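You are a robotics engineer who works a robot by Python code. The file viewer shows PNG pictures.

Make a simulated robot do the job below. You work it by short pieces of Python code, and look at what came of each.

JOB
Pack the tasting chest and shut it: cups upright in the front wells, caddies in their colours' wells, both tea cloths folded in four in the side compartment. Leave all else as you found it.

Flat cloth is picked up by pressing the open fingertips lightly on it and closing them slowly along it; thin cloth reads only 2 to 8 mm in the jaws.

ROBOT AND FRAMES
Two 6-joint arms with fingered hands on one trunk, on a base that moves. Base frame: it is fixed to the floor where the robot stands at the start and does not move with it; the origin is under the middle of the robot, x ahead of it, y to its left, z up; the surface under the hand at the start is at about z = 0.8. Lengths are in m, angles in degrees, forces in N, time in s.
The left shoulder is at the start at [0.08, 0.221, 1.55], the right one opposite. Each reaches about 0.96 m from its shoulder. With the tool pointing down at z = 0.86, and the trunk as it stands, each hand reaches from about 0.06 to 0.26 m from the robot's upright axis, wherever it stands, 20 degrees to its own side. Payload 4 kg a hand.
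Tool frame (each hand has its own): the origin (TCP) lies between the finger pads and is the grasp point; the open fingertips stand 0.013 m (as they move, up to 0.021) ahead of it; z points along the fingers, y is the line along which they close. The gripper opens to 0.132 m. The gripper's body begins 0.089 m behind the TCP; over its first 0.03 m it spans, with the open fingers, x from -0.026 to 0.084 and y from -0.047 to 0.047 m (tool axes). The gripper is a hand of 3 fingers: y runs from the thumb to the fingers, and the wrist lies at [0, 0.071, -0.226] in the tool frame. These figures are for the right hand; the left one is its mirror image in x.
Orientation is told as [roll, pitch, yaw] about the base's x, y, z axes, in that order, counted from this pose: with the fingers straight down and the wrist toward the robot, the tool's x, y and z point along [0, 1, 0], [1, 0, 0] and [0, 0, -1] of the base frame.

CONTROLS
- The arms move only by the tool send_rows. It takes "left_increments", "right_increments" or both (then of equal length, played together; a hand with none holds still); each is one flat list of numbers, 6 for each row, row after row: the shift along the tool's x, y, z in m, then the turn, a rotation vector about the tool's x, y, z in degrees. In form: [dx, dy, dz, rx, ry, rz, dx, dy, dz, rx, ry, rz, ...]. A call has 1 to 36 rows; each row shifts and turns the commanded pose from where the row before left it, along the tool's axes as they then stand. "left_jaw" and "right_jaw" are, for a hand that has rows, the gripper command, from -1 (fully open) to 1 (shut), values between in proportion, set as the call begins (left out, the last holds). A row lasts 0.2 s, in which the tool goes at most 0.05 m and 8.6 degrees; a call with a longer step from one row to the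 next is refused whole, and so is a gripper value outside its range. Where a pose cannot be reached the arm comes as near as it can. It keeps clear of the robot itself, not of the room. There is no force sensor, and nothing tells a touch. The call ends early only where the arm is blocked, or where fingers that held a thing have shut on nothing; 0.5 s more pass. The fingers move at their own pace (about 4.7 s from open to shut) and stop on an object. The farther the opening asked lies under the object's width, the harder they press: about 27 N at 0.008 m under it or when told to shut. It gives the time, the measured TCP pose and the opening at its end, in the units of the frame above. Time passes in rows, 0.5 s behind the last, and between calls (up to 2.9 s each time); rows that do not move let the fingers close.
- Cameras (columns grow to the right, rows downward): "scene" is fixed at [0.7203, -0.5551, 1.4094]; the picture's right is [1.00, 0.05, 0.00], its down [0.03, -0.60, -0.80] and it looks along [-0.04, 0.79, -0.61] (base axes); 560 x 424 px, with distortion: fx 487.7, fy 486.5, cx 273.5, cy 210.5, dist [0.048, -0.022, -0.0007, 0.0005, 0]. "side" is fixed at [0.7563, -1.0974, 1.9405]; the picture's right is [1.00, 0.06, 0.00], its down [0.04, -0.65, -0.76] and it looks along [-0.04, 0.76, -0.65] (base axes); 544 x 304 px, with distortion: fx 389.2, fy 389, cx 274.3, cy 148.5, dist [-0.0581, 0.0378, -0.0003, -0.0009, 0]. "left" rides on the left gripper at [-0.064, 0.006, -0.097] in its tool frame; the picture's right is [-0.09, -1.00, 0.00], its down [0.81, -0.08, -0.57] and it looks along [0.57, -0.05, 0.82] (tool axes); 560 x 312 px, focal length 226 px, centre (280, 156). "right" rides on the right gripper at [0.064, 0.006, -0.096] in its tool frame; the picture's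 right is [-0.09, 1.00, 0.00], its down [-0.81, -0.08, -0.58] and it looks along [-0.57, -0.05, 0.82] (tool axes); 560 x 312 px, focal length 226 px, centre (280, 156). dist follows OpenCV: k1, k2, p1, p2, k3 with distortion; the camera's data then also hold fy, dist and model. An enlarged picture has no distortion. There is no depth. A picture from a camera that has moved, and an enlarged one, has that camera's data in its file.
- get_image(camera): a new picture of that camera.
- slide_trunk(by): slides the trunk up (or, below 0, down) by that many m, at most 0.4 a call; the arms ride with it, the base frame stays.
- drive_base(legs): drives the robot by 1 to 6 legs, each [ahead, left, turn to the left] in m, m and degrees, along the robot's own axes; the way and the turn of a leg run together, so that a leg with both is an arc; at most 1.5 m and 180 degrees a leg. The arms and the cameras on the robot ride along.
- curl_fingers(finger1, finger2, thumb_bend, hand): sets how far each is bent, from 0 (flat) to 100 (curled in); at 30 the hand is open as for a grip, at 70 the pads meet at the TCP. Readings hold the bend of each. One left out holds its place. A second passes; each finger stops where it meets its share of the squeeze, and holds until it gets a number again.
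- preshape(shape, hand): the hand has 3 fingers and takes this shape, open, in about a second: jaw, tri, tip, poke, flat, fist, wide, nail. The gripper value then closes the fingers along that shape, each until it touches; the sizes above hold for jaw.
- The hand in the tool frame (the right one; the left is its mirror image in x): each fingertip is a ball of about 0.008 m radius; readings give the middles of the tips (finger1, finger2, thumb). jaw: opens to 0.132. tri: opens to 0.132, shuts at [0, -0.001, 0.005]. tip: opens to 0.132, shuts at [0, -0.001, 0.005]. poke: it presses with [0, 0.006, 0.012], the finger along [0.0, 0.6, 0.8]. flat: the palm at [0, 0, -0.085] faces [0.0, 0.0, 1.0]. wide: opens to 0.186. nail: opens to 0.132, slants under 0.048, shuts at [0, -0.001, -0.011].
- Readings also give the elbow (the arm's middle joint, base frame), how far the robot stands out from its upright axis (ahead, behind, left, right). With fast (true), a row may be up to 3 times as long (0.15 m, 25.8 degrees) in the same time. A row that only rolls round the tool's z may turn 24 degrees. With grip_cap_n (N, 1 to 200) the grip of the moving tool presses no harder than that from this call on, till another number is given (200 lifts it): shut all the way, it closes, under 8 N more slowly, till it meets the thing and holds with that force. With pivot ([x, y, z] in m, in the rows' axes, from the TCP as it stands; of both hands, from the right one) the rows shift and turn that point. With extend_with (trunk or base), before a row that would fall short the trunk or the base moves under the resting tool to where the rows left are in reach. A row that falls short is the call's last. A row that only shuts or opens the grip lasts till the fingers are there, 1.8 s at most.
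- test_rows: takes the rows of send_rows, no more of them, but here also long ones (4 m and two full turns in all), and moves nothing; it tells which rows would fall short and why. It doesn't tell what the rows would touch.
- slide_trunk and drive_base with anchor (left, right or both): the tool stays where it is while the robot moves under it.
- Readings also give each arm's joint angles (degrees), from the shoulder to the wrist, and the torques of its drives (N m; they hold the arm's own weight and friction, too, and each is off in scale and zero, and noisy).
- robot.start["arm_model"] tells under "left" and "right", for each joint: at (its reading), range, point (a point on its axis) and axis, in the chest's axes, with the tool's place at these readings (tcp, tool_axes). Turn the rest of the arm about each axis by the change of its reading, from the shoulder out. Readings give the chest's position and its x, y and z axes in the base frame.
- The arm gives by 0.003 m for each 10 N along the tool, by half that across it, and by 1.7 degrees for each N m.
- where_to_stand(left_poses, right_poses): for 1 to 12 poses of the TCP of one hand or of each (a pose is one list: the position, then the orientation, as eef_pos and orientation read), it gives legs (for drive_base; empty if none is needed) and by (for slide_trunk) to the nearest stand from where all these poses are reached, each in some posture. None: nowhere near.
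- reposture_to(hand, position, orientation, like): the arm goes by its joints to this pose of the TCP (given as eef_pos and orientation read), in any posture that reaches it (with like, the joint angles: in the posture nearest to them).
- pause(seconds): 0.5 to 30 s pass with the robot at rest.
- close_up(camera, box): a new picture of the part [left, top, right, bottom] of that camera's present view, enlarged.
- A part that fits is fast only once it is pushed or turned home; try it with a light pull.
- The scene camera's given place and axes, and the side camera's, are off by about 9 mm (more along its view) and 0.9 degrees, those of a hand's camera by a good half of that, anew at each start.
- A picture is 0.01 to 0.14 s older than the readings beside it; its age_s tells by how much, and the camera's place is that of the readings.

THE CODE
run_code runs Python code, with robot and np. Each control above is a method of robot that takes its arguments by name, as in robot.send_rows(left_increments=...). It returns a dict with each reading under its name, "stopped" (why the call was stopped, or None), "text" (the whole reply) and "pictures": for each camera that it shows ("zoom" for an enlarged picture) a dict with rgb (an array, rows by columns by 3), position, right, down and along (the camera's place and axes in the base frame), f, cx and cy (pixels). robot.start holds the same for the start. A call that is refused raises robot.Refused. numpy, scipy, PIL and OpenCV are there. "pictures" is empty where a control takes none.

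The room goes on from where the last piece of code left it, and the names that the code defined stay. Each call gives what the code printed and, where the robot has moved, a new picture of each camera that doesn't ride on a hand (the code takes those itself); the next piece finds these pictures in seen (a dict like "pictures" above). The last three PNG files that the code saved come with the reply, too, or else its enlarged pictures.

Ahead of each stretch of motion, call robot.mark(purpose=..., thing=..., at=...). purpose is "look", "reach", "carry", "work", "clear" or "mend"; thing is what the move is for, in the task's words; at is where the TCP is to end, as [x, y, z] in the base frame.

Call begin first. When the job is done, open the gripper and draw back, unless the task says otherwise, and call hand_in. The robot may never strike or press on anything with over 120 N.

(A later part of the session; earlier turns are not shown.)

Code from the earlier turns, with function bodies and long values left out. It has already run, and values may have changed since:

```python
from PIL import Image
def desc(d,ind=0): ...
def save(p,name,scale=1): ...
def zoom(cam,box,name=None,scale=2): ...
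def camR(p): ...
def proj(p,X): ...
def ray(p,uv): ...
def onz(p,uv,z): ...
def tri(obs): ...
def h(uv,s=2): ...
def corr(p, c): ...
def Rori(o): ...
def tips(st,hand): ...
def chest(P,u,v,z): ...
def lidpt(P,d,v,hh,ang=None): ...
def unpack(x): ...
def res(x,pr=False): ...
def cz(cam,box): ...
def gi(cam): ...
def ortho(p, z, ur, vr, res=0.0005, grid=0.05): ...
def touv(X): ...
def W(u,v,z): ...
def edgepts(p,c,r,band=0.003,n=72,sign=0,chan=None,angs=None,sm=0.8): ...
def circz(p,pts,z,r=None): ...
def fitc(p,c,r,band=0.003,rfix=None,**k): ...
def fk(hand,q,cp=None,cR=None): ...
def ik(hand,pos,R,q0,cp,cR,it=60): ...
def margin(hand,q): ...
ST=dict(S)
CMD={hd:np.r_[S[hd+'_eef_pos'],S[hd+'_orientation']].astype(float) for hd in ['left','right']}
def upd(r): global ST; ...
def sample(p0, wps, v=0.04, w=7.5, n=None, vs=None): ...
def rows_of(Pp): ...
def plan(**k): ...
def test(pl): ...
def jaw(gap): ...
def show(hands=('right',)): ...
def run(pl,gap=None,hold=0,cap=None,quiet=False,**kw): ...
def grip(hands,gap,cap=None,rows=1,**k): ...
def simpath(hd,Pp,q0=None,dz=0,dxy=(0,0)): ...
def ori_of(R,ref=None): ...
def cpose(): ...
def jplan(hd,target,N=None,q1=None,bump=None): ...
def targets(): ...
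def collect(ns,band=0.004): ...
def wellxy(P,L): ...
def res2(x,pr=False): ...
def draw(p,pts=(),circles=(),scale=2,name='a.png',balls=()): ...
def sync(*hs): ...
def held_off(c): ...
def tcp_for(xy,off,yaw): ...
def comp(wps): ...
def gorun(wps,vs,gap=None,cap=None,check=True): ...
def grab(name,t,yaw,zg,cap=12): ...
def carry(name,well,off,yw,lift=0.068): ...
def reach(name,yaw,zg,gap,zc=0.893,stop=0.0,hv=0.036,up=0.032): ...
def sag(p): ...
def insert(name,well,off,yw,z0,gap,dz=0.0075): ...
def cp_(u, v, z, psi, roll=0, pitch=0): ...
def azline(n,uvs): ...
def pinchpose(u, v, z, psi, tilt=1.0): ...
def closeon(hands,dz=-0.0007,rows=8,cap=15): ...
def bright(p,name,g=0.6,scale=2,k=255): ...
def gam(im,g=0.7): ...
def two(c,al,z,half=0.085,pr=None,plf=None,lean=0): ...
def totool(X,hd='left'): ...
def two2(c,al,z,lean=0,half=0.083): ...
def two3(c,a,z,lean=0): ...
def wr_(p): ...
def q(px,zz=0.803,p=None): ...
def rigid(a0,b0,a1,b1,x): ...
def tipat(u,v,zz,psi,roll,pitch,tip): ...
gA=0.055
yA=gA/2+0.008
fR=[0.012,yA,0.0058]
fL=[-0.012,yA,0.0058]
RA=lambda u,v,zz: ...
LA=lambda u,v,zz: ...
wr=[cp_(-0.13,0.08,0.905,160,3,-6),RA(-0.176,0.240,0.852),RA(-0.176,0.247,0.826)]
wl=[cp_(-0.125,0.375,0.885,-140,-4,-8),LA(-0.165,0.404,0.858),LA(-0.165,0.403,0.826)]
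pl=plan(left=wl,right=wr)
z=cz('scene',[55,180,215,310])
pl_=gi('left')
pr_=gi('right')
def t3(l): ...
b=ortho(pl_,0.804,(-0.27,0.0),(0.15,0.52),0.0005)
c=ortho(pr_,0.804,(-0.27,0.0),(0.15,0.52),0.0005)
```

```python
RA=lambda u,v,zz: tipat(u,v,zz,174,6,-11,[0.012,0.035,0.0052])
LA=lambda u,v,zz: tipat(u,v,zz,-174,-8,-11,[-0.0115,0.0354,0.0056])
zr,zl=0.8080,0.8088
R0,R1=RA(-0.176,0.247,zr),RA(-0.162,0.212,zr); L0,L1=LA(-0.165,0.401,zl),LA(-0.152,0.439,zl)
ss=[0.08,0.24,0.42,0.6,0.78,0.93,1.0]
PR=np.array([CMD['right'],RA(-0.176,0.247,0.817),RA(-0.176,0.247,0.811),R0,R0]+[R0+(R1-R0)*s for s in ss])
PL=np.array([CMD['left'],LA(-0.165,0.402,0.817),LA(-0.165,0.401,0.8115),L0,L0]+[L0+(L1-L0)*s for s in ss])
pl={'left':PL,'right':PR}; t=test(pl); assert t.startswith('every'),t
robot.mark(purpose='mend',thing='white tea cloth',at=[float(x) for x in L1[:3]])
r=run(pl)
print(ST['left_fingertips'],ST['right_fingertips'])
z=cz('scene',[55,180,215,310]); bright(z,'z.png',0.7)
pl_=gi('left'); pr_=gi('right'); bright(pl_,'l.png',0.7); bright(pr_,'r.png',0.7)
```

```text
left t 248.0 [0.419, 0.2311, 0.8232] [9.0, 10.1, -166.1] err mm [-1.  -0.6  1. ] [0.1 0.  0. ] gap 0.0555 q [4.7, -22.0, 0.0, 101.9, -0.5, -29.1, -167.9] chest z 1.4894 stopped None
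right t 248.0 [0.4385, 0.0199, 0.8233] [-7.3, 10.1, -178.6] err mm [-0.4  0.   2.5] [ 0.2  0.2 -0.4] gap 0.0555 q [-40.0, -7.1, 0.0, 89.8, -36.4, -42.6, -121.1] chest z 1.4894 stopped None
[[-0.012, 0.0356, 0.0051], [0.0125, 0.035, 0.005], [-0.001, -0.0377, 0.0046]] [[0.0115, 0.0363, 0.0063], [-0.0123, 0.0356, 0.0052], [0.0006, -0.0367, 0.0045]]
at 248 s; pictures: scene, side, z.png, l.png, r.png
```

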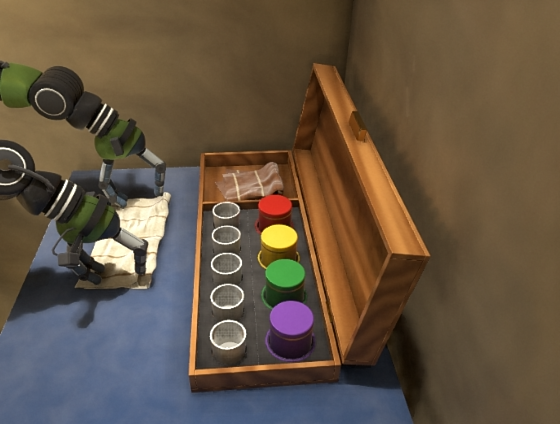

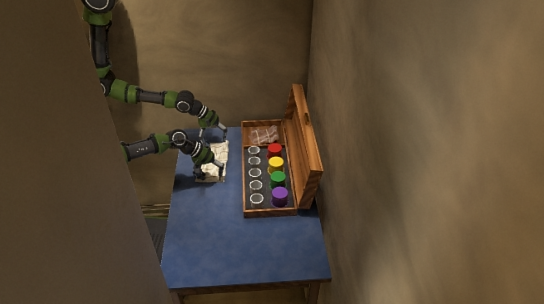

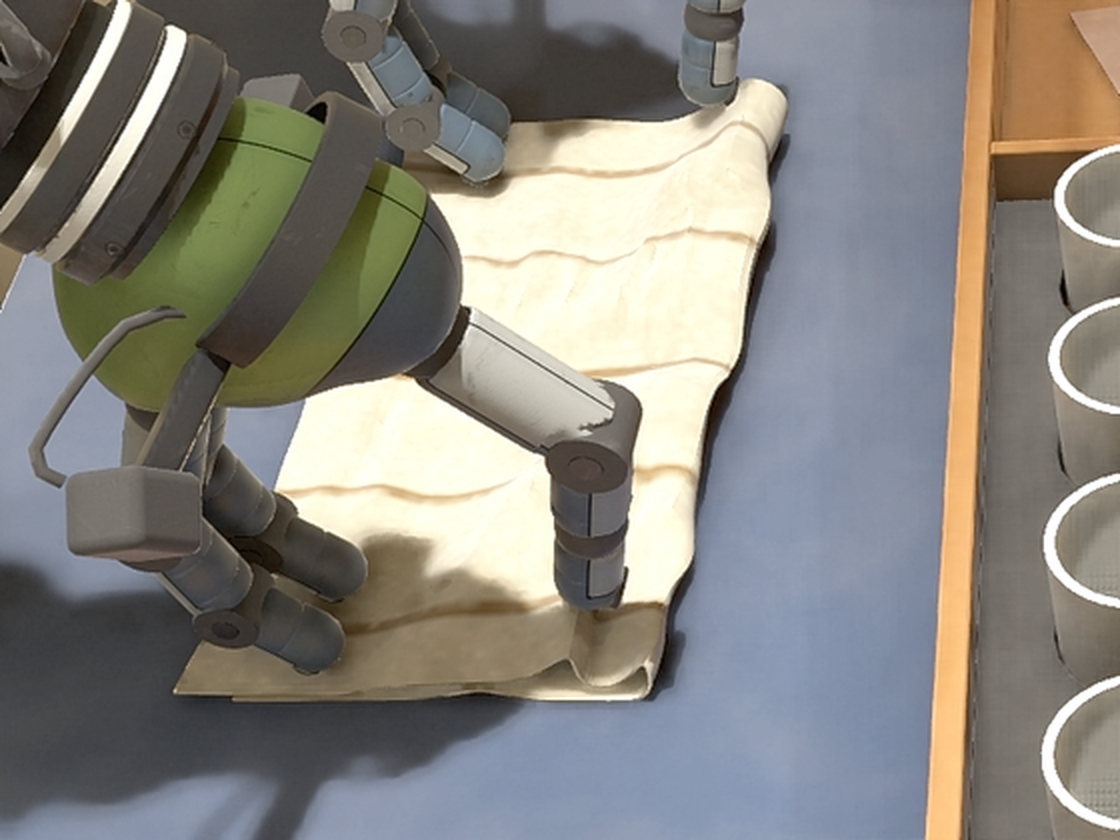

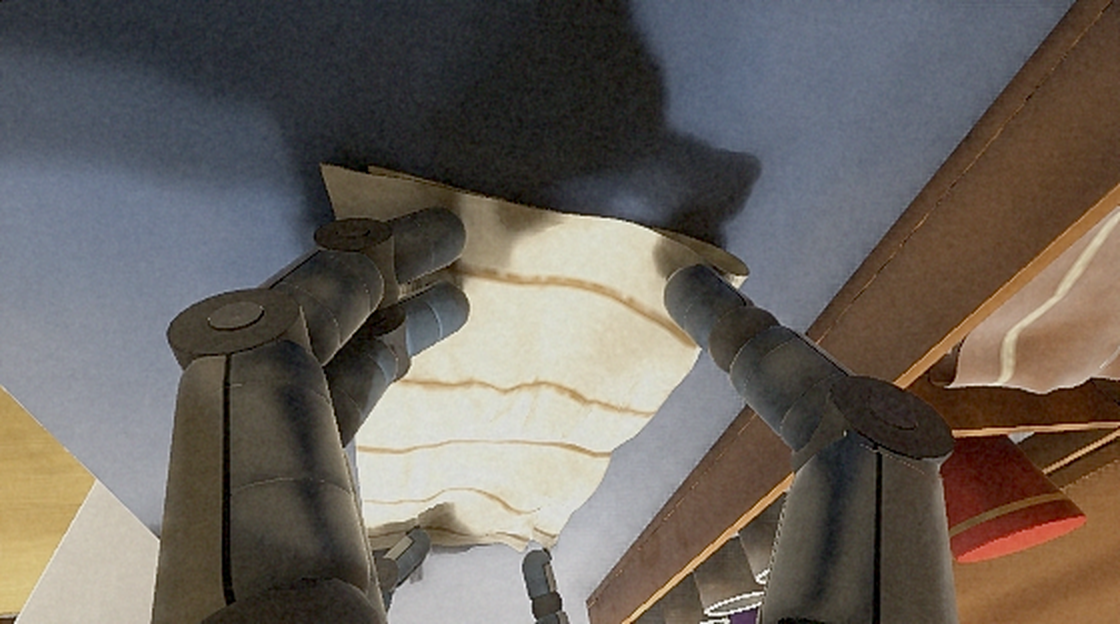

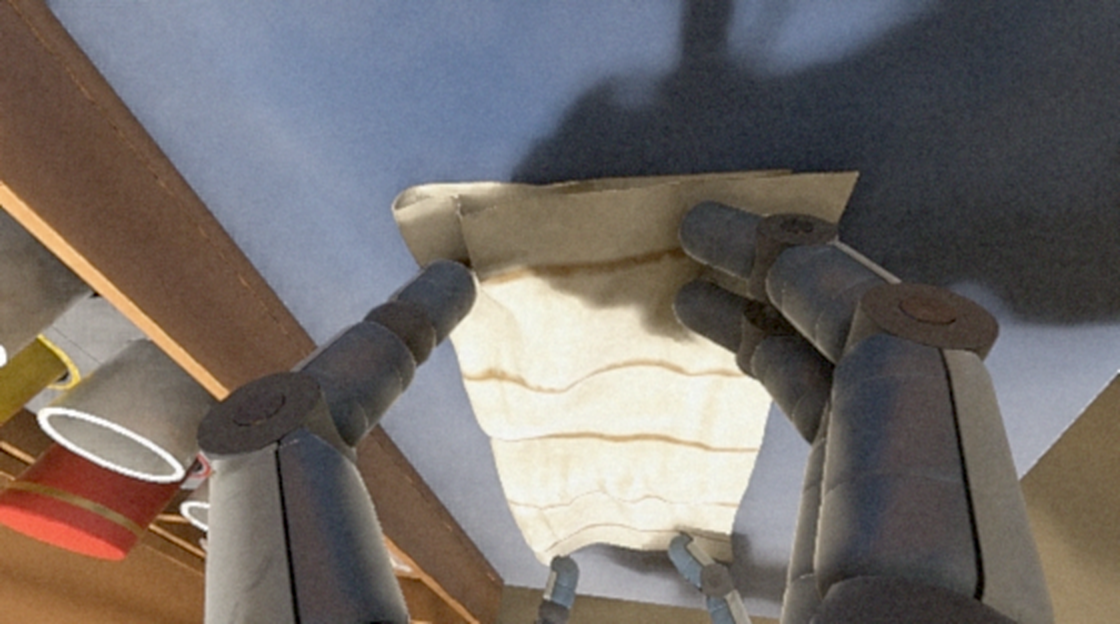

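```python
print('R top',t3([(pr_,(858,172)),(z,(174,693))]),'R bot',t3([(pr_,(791,170)),(z,(232,700))]),'R fold',t3([(pr_,(394,207)),(z,(655,680))]))
for n,p,px in [('L top',pl_,(321,164)),('L bot',pl_,(368,167)),('L edge',pl_,(530,207)),('L edge s',z,(560,122)),('L edge s',z,(650,122))]:
    print(n,np.round(q(px,0.804,p),4))
print('L fold',t3([(pl_,(747,271)),(z,(785,100))]))
a=ortho(z,0.805,(-0.27,0.0),(0.15,0.52),0.0005); b=ortho(pl_,0.804,(-0.27,0.0),(0.15,0.52),0.0005); c=ortho(pr_,0.804,(-0.27,0.0),(0.15,0.52),0.0005)
Image.fromarray(gam(np.vstack([a,b]),1.0)).save('a.png'); Image.fromarray(gam(c,1.0)).save('c.png')
```

```text
R top [-0.1968  0.2042  0.803 ] R bot [-0.1827  0.2031  0.8005] R fold [-0.075   0.1978  0.8056]
L top [-0.1794  0.452 ]
L bot [-0.169   0.4525]
L edge [-0.1281  0.4457]
L edge s [-0.1317  0.4445]
L edge s [-0.1035  0.4425]
L fold [-0.0594  0.4367  0.8147]
at 248 s; pictures: a.png, c.png
```

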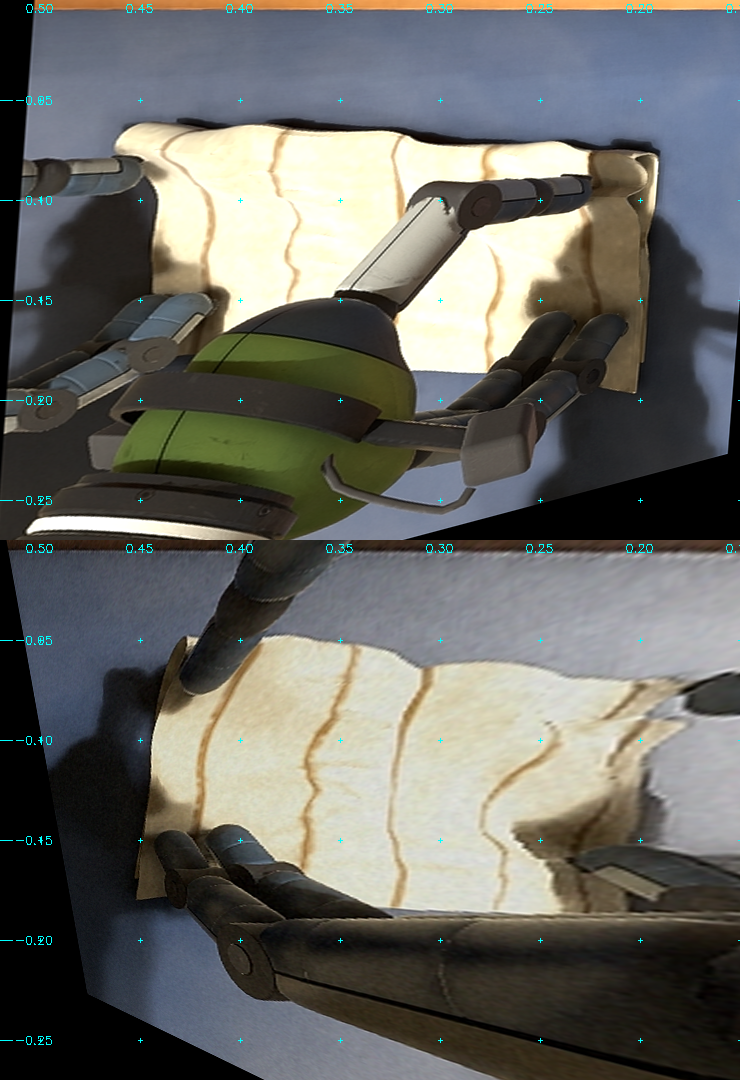

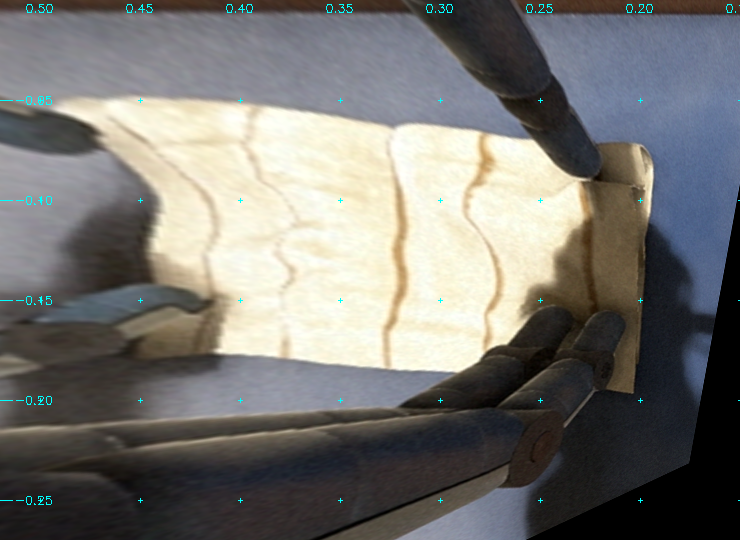

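```python
from scipy.optimize import least_squares
def stance(hd,f,t,zz,roll,lift=0):
    ft=np.array([0.012,0.0355,0.0054]) if hd=='right' else np.array([-0.0118,0.0355,0.0054]); th=np.array([0.0006,-0.0367,0.0045]) if hd=='right' else np.array([-0.001,-0.0377,0.0046])
    def res(x):
        p=tipat(f[0],f[1],zz,x[0],roll,x[1],ft); X=p[:3]+Rori(p[3:])@th; d=np.array(touv(X))-np.array(f); w=np.array(t)-np.array(f)
        return [d[0]*w[1]-d[1]*w[0],(X[2]-zz)*0.07]
    s=least_squares(lambda x:np.array(res(x))*1e4,[170 if hd=='right' else -175,0]).x
    p=tipat(f[0],f[1],zz+lift,s[0],roll,s[1],ft); return p,s
eB=np.array([np.sin(np.radians(5.5)),np.cos(np.radians(5.5))])
fR0,tR0=np.array([-0.165,0.191]),np.array([-0.094,0.1865]); fL0,tL0=np.array([-0.151,0.4605]),np.array([-0.080,0.4515])
RB=lambda d,lift=0: stance('right',fR0+d*eB,tR0+d*eB,0.8084,10,lift)[0]
LB=lambda d,lift=0: stance('left',fL0-d*eB,tL0-d*eB,0.8094,-9,lift)[0]
print(stance('right',fR0,tR0,0.8084,10),stance('left',fL0,tL0,0.8094,-9))
def up(p,dz): p=p.copy(); p[2]+=dz; return p
def mid(a,b,s=0.5): return a+(b-a)*s
def near(a,b): b=b.copy(); b[5]+=360*np.round((a[5]-b[5])/360); return b
cr,cl=CMD['right'].copy(),CMD['left'].copy()
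PR=[cr,up(cr,0.008),up(mid(cr,near(cr,RB(0))),0.016),RB(0,0.012),RB(0,0.004),RB(0)]+[RB(d) for d in (0.004,0.009,0.014,0.019,0.024,0.028)]
PL=[cl,up(cl,0.008),up(mid(cl,near(cl,LB(0))),0.016),LB(0,0.012),LB(0,0.004),LB(0)]+[LB(d) for d in (0.004,0.009,0.014,0.019,0.024,0.028)]
pl={'left':np.array(PL),'right':np.array(PR)}
for hd in pl: print(np.abs(rows_of(pl[hd])).max(0).round(3))
print(test(pl)); print(simpath('left',pl['left']).round(0))
```

```text
(array([  0.4424,  -0.0056,   0.8144,  -9.7499,  -2.2348, 175.5174]), array([167.4691,   0.0774])) (array([   0.4199,    0.25  ,    0.8154,    8.9686,   -1.9356, -171.1684]), array([-179.0213,    1.7828]))
[0.01  0.003 0.008 6.343 0.244 1.561]
[0.014 0.002 0.008 5.793 1.262 4.094]
left hand would fall short: row 2, 3 (row 2: joint 6 at its end (1 is at the shoulder); short by 0.006 m and 3.0 degrees; the last pose is in reach with the trunk moved by -0.2 m; with extend_with the robot looks for a place from which the rows are in reach)
left fingertips at the last pose, as now bent (base frame): [[0.383, 0.227, 0.81], [0.388, 0.204, 0.813], [0.457, 0.227, 0.81]]
right fingertips at the last pose, as now bent (base frame): [[0.404, 0.013, 0.808], [0.406, 0.037, 0.813], [0.478, 0.019, 0.809]]
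[[   5.  -21.    0.  101.   -0.  -29. -168.    4.    0.]
 [   5.  -21.    0.  103.   -0.  -30. -168.    4.    0.]
 [   9.  -18.    0.  103.    8.  -40. -172.    0.   33.]
 [  11.  -14.    0.  100.   11.  -48. -172.    0.   64.]
 [  11.  -14.    0.   98.   11.  -47. -172.    0.   66.]
 [  11.  -14.    0.   97.   12.  -46. -172.    0.   67.]
 [  10.  -14.    0.   98.   11.  -46. -172.    0.   61.]
 [   9.  -14.    0.   98.   10.  -46. -172.    0.   53.]
 [   8.  -14.    0.   98.    9.  -46. -172.    0.   45.]
 [   7.  -14.    0.   98.    8.  -45. -172.    0.   38.]
 [   6.  -14.    0.   98.    7.  -45. -172.    0.   30.]
 [   5.  -14.    0.   98.    7.  -45. -172.    0.   24.]]
at 248 s; pictures: scene, side
```

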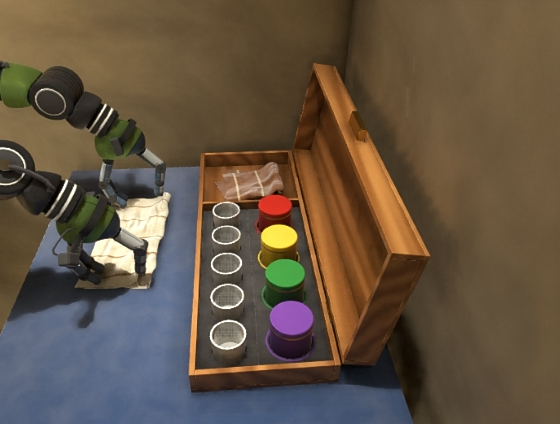

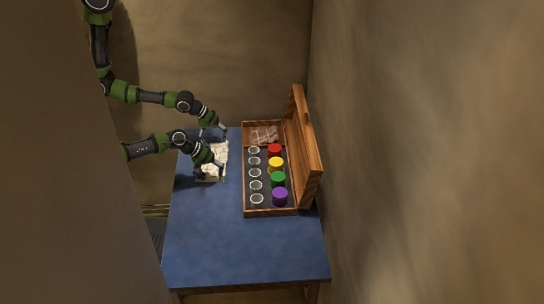

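```python
ftL=np.array([-0.0118,0.0355,0.0054]); thL=np.array([-0.001,-0.0377,0.0046])
def stL(f,psi,roll,zz=0.8094):
    s=least_squares(lambda x:[1e3*((lambda p:(p[:3]+Rori(p[3:])@thL)[2])(tipat(f[0],f[1],zz,psi,roll,x[0],ftL))-zz)],[0]).x
    return tipat(f[0],f[1],zz,psi,roll,s[0],ftL)
for roll in (0,-2,-4,-6):
    for psi in (-179,-176,-173,-170):
        o=[]
        for d in (0,0.028):
            p=stL(fL0-d*eB,psi,roll); o.append(simpath('left',[p])[0][[6,7,8]].round(1))
        p=stL(fL0,psi,roll)
        print(roll,psi,o,np.round(touv(p[:3]+Rori(p[3:])@thL),4))
```

```text
0 -179 [array([-172. ,    0. ,    3.6]), array([-164.6,    7.4,    0. ])] [-0.0776  0.451 ]
0 -176 [array([-167.9,    4.1,    0. ]), array([-160.,   12.,    0.])] [-0.0772  0.4548]
0 -173 [array([-163.3,    8.7,    0. ]), array([-155.6,   16.4,    0. ])] [-0.077   0.4587]
0 -170 [array([-158.7,   13.3,    0. ]), array([-151.3,   20.7,    0. ])] [-0.077   0.4626]
-2 -179 [array([-172. ,    0. ,   18.2]), array([-167.2,    4.8,    0. ])] [-0.0776  0.451 ]
-2 -176 [array([-170.6,    1.4,    0.1]), array([-162.5,    9.5,    0. ])] [-0.0772  0.4549]
-2 -173 [array([-165.9,    6.1,    0. ]), array([-157.9,   14.1,    0. ])] [-0.077   0.4587]
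-2 -170 [array([-161.2,   10.8,    0. ]), array([-153.5,   18.5,    0. ])] [-0.077   0.4626]
-4 -179 [array([-172. ,    0. ,   32.6]), array([-169.8,    2.2,    0.1])] [-0.0776  0.4511]
-4 -176 [array([-172. ,    0. ,    6.6]), array([-165.1,    6.9,    0. ])] [-0.0772  0.4549]
-4 -173 [array([-168.5,    3.5,    0.1]), array([-160.4,   11.6,    0. ])] [-0.077   0.4588]
-4 -170 [array([-163.8,    8.2,    0. ]), array([-155.8,   16.2,    0. ])] [-0.077   0.4626]
-6 -179 [array([-172. ,    0. ,   46.5]), array([-172. ,    0. ,    2.5])] [-0.0776  0.4511]
-6 -176 [array([-172. ,    0. ,   20.8]), array([-167.7,    4.3,    0.2])] [-0.0772  0.4549]
-6 -173 [array([-171.1,    0.9,    0. ]), array([-163.,    9.,    0.])] [-0.077   0.4588]
-6 -170 [array([-166.4,    5.6,    0.1]), array([-158.3,   13.7,    0. ])] [-0.077   0.4626]
at 248 s; pictures: none, as the robot has not moved
```

```python
RB=lambda d,lift=0: stance('right',fR0+d*eB,tR0+d*eB,0.8084,6,lift)[0]
LB=lambda d,lift=0: up(stL(fL0-d*eB,-173.5-min(d,0.028)/0.028*5.5,-3),lift)
cr,cl=CMD['right'].copy(),CMD['left'].copy()
ds=(0.004,0.009,0.014,0.019,0.024,0.028)
PR=[cr,up(cr,0.008),up(mid(cr,near(cr,RB(0))),0.016),RB(0,0.012),RB(0,0.004),RB(0)]+[RB(d) for d in ds]
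PL=[cl,up(cl,0.008),up(mid(cl,near(cl,LB(0))),0.016),LB(0,0.012),LB(0,0.004),LB(0)]+[LB(d) for d in ds]
pl={'left':np.array(PL),'right':np.array(PR)}
for hd in pl: print(np.linalg.norm(rows_of(pl[hd])[:,3:],axis=1).max())
t=test(pl); print(t); print(simpath('left',pl['left'])[:,6:].round(0).T); assert t.startswith('every')
robot.mark(purpose='work',thing='white tea cloth',at=[float(x) for x in PL[-1][:3]])
r=run(pl)
z=cz('scene',[55,180,215,310]); bright(z,'z.png',0.9)
pl_=gi('left'); pr_=gi('right'); bright(pl_,'l.png',0.8); bright(pr_,'r.png',0.8)
```

```text
6.402417301000195
6.8475367251677275
every row is in reach
left fingertips at the last pose, as now bent (base frame): [[0.383, 0.227, 0.81], [0.388, 0.204, 0.811], [0.457, 0.227, 0.81]]
right fingertips at the last pose, as now bent (base frame): [[0.404, 0.013, 0.808], [0.406, 0.037, 0.812], [0.478, 0.019, 0.809]]
[[-168. -168. -168. -168. -168. -168. -168. -168. -168. -168. -168. -169.]
 [   4.    4.    4.    4.    4.    4.    4.    4.    4.    4.    4.    3.]
 [   0.    0.    0.    0.    0.    0.    0.    0.    0.    0.    0.    0.]]
left t 251.2 [0.4206, 0.2218, 0.8154] [2.7, -0.8, -171.1] err mm [-0.4  0.4  0.7] [ 0.3 -0.2  0. ] gap 0.0549 q [0.2, -15.6, 0.0, 99.2, -5.0, -44.5, -167.9] chest z 1.4894 stopped None
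right t 251.2 [0.4411, 0.0207, 0.8158] [-5.5, -1.2, 175.0] err mm [-0.1 -2.1  1.8] [-0.3 -0.4 -0.4] gap 0.0546 q [-37.6, -0.8, 0.0, 85.1, -27.2, -54.1, -125.2] chest z 1.4894 stopped None
at 251 s; pictures: scene, side, z.png, l.png, r.png
```

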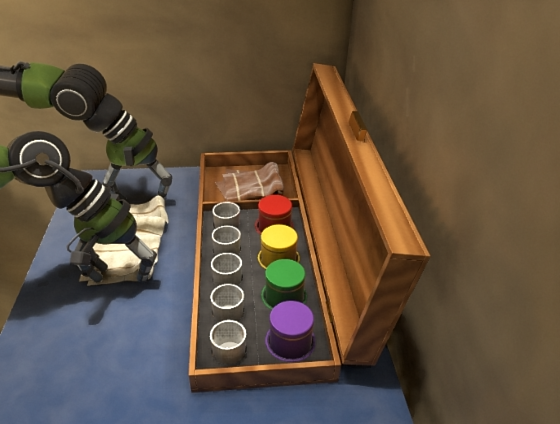

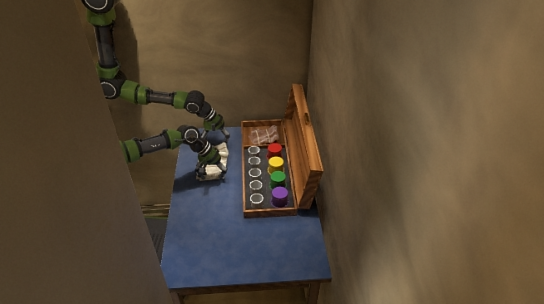

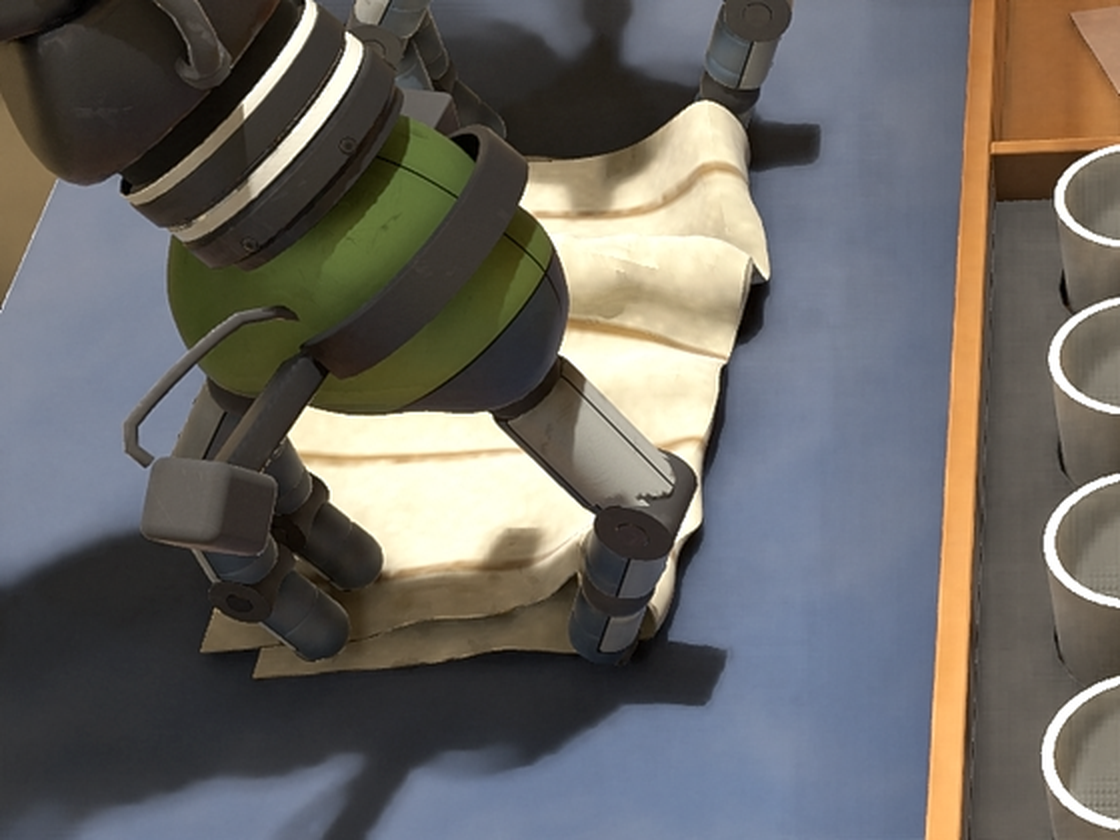

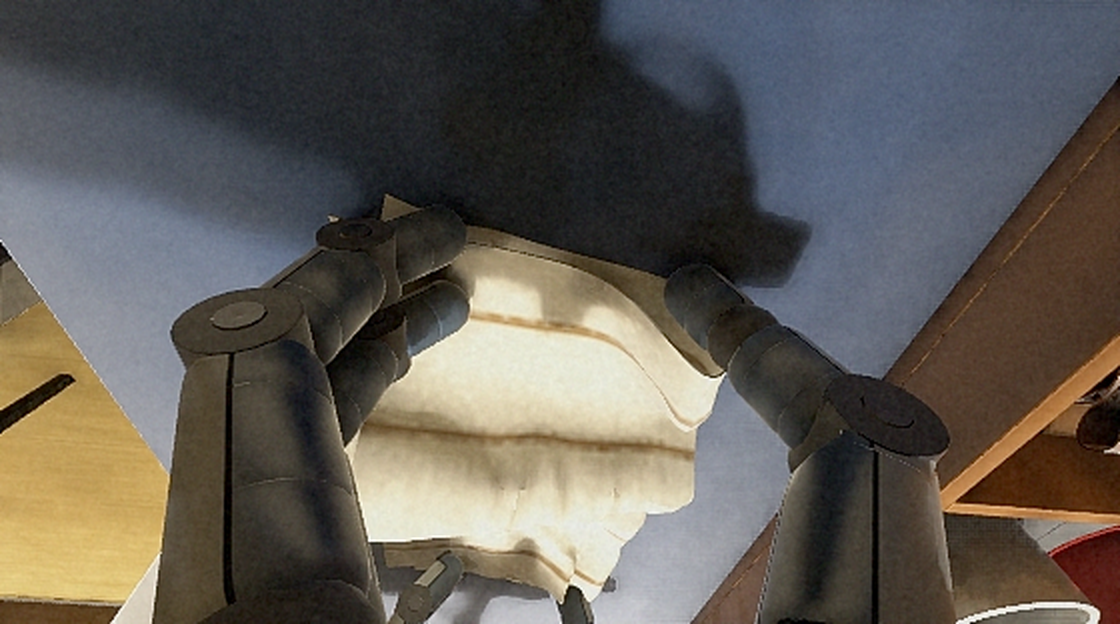

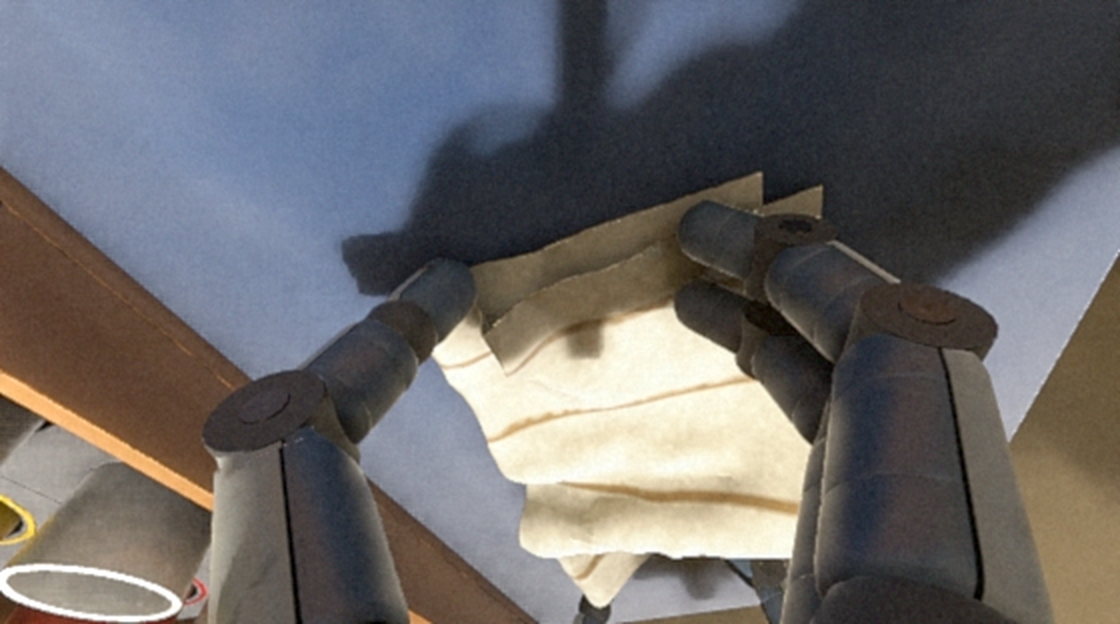

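```python
for n,p,px in [('R top',pr_,(822,186)),('R bot',pr_,(762,172)),('R bot edge',pr_,(480,264)),('L top',pl_,(327,216)),('L bot',pl_,(386,194)),('L bot edge',pl_,(665,278))]:
    print(n,np.round(q(px,0.803,p),4))
print('crest at fold',t3([(pr_,(522,548)),(z,(735,245))]),t3([(pl_,(688,502)),(z,(735,245))]))
print('mid stripe at fold',t3([(pr_,(535,483)),(z,(727,360))]))
z2=cz('side',[180,115,250,190]); bright(z2,'z2.png',0.9)
z3=cz('scene',[125,190,185,270]); bright(z3,'z3.png',1.1)
z4=cz('right',[230,170,430,312]); bright(z4,'z4.png',1.1)
```

```text
R top [-0.1932  0.2182]
R bot [-0.1784  0.2092]
R bot edge [-0.1001  0.2114]
L top [-0.1849  0.4306]
L bot [-0.168  0.439]
L bot edge [-0.0884  0.4227]
crest at fold [-0.0641  0.3433  0.8279] [-0.0649  0.3465  0.8283]
mid stripe at fold [-0.071   0.3327  0.7995]
at 251 s; pictures: z2.png, z3.png, z4.png
```

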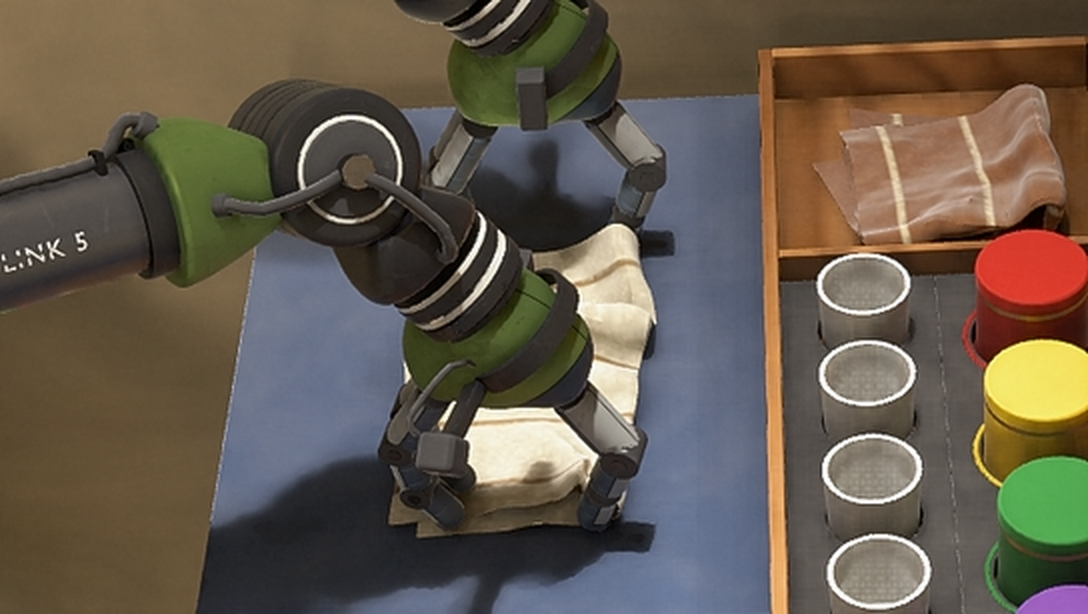

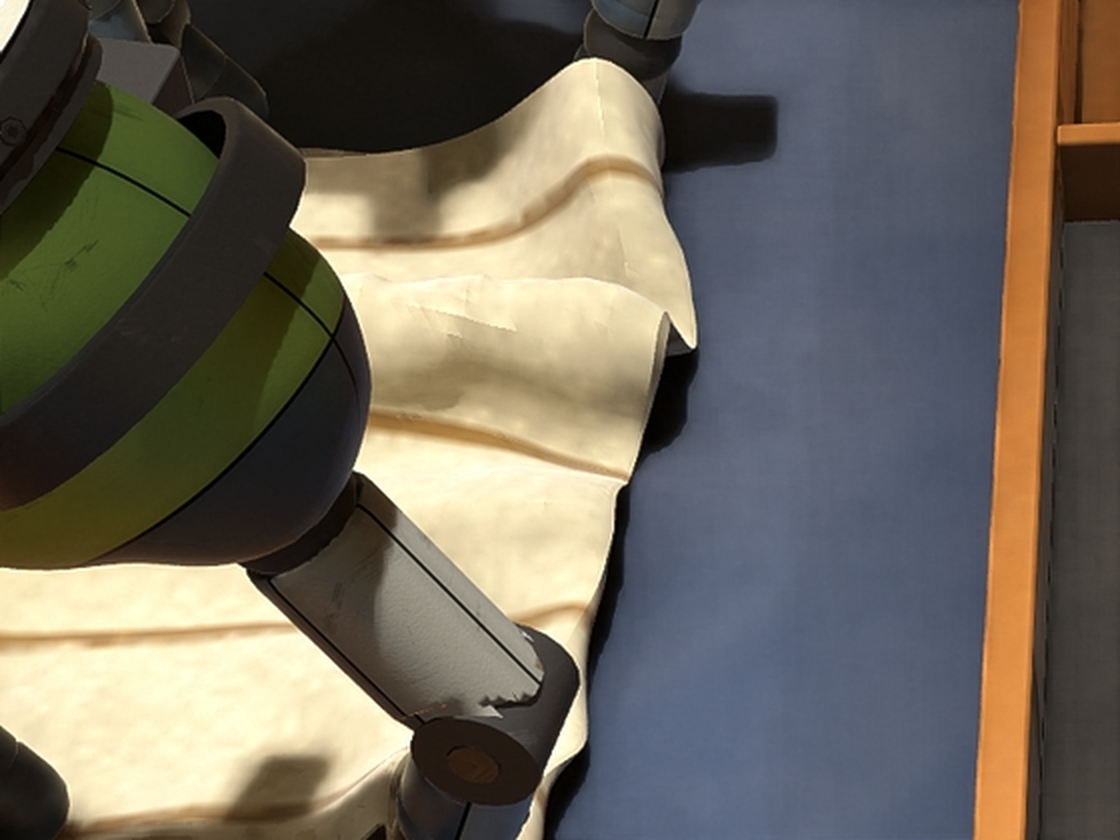

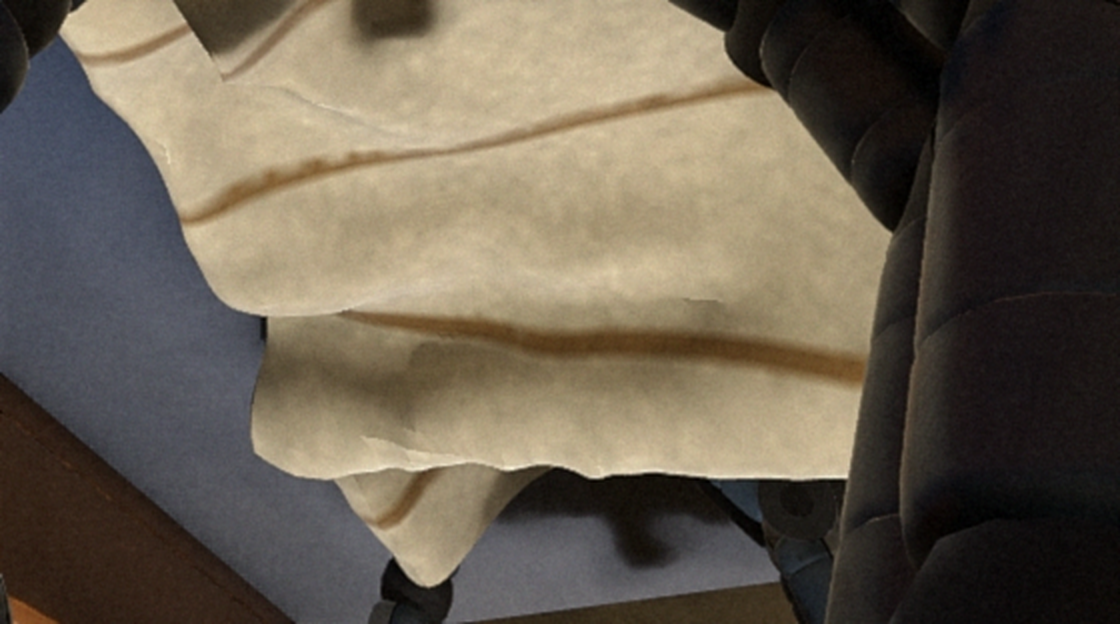

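```python
cr,cl=CMD['right'].copy(),CMD['left'].copy()
PR=[cr]+[up(RB(d),-0.0012) for d in (0.030,0.036,0.042,0.048,0.054,0.059)]
PL=[cl]+[up(cl,-0.0008)]*6
pl={'left':np.array(PL),'right':np.array(PR)}
t=test(pl); assert t.startswith('every'),t
robot.mark(purpose='work',thing='white tea cloth',at=[float(x) for x in PR[-1][:3]])
r=run(pl)
z=cz('scene',[55,180,215,310]); bright(z,'z.png',0.9)
pl_=gi('left'); pr_=gi('right'); bright(pl_,'l.png',0.8); bright(pr_,'r.png',0.8)
```

```text
left t 252.8 [0.4202, 0.2217, 0.8153] [2.7, -0.9, -171.1] err mm [-0.8  0.3  1.4] [ 0.3 -0.1  0. ] gap 0.0542 q [0.2, -15.6, 0.0, 99.1, -4.9, -44.6, -168.0] chest z 1.4894 stopped None
right t 252.8 [0.4407, 0.0511, 0.8152] [-5.5, -1.1, 175.0] err mm [ 0.7 -2.7  2.4] [-0.3 -0.5 -0.4] gap 0.0555 q [-41.3, 2.2, 0.0, 81.5, -29.4, -55.3, -120.9] chest z 1.4894 stopped None
at 253 s; pictures: scene, side, z.png, l.png, r.png
```

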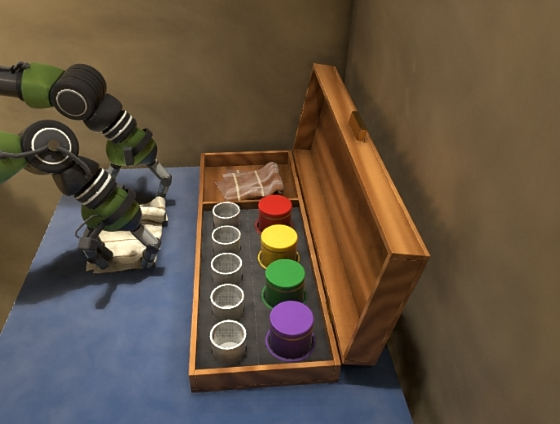

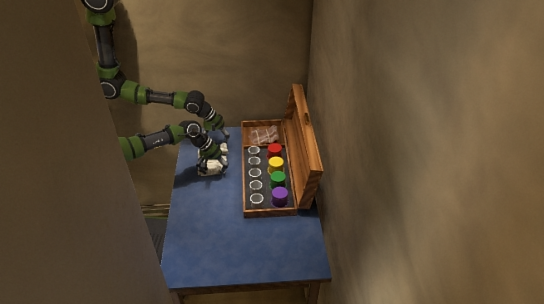

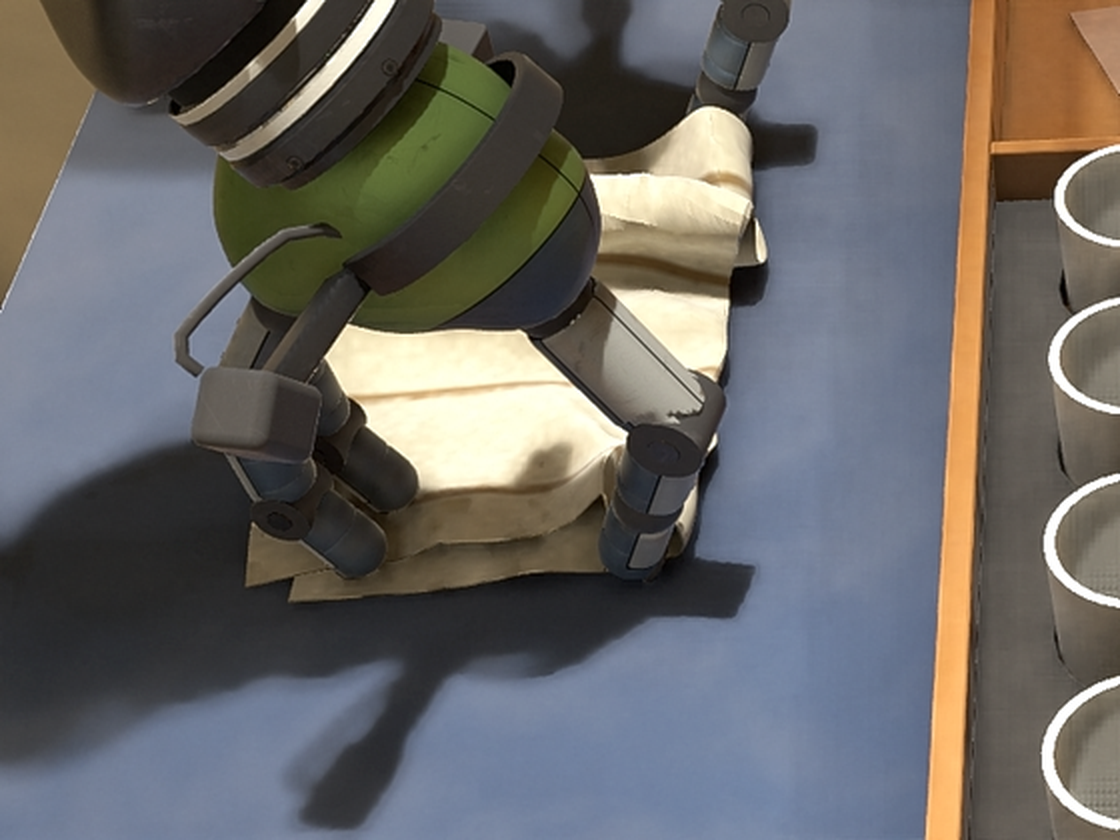

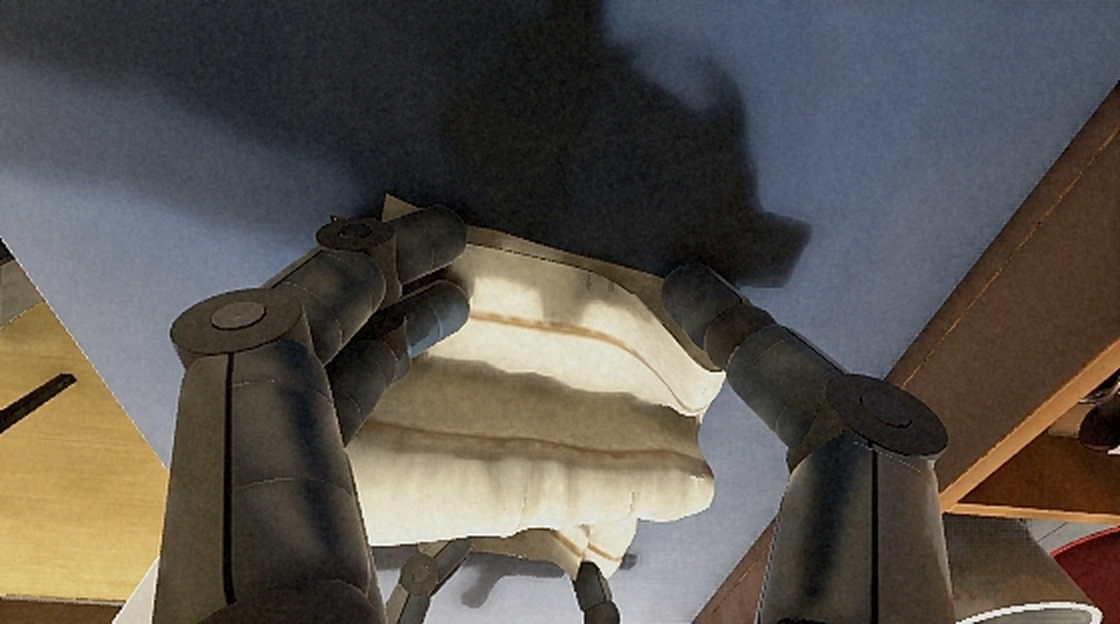

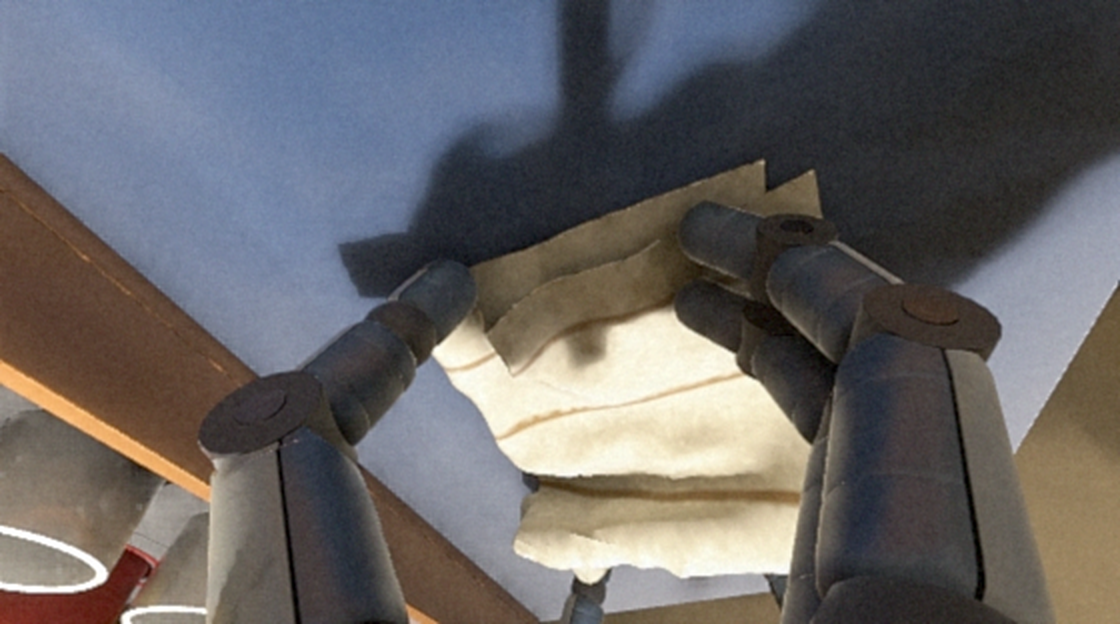

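```python
Hl=pinchpose(-0.122,0.337,0.875,-96,0.3)
cr,cl=CMD['right'].copy(),CMD['left'].copy()
wl=[up(cl,0.02),cp_(-0.117,0.418,0.872,-163,-1,0),cp_(-0.12,0.375,0.886,-125,0,0),Hl]
wr=[up(cr,0.02),cp_(-0.13,0.21,0.875,164,5,0),cp_(-0.128,0.06,0.92,156,2,0),cp_(-0.125,-0.12,0.93,145)]
pl=plan(left=wl,right=wr)
print(len(pl['left'])); t=test(pl); print(t)
print(np.round([np.linalg.norm(wr_(a)-wr_(b)) for a,b in zip(pl['left'],pl['right'])],3))
print(simpath('left',pl['left'])[:,7].round(0),simpath('right',pl['right'])[:,7].round(0))
assert t.startswith('every')
robot.mark(purpose='reach',thing='white tea cloth',at=[float(x) for x in Hl[:3]])
r=run(pl,gap={'left':0.072,'right':0.132})
z=cz('scene',[55,180,215,310]); bright(z,'z.png',0.9)
pl_=gi('left'); bright(pl_,'l.png',0.9)
a=ortho(z,0.805,(-0.27,0.0),(0.15,0.52),0.0005)
b=ortho(pl_,0.805,(-0.27,0.0),(0.15,0.52),0.0005)
Image.fromarray(gam(np.vstack([a,b]),1.0)).save('a.png')
```

```text
15
every row is in reach
left fingertips at the last pose, as now bent (base frame): [[0.417, 0.1, 0.869], [0.441, 0.102, 0.869], [0.427, 0.172, 0.87]]
right fingertips at the last pose, as now bent (base frame): [[0.45, -0.312, 0.926], [0.46, -0.29, 0.926], [0.52, -0.334, 0.927]]
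[0.188 0.188 0.192 0.199 0.209 0.221 0.234 0.246 0.259 0.272 0.288 0.305 0.323 0.342 0.355]
[ 3.  3. 11. 24. 34. 39. 40. 38. 32. 27. 22. 17. 13.  9.  6.] [50. 48. 46. 44. 41. 38. 34. 30. 27. 24. 21. 18. 15. 12. 10.]
left t 256.8 [0.4283, 0.1362, 0.8746] [0.0, 0.0, -88.2] err mm [-0.2 -0.7 -0.4] [ 0.3  0.  -0.1] gap 0.0725 q [-24.0, 0.0, 0.0, 94.1, -37.9, -109.4, -72.3] chest z 1.4894 stopped None
right t 256.8 [0.4871, -0.318, 0.9307] [0.1, 0.0, 153.0] err mm [-1.  -1.8  0.7] [-0.1  0.   0.1] gap 0.1314 q [10.6, -4.7, 0.0, 108.5, -11.6, -65.3, -162.4] chest z 1.4894 stopped None
at 257 s; pictures: scene, side, z.png, l.png, a.png
```

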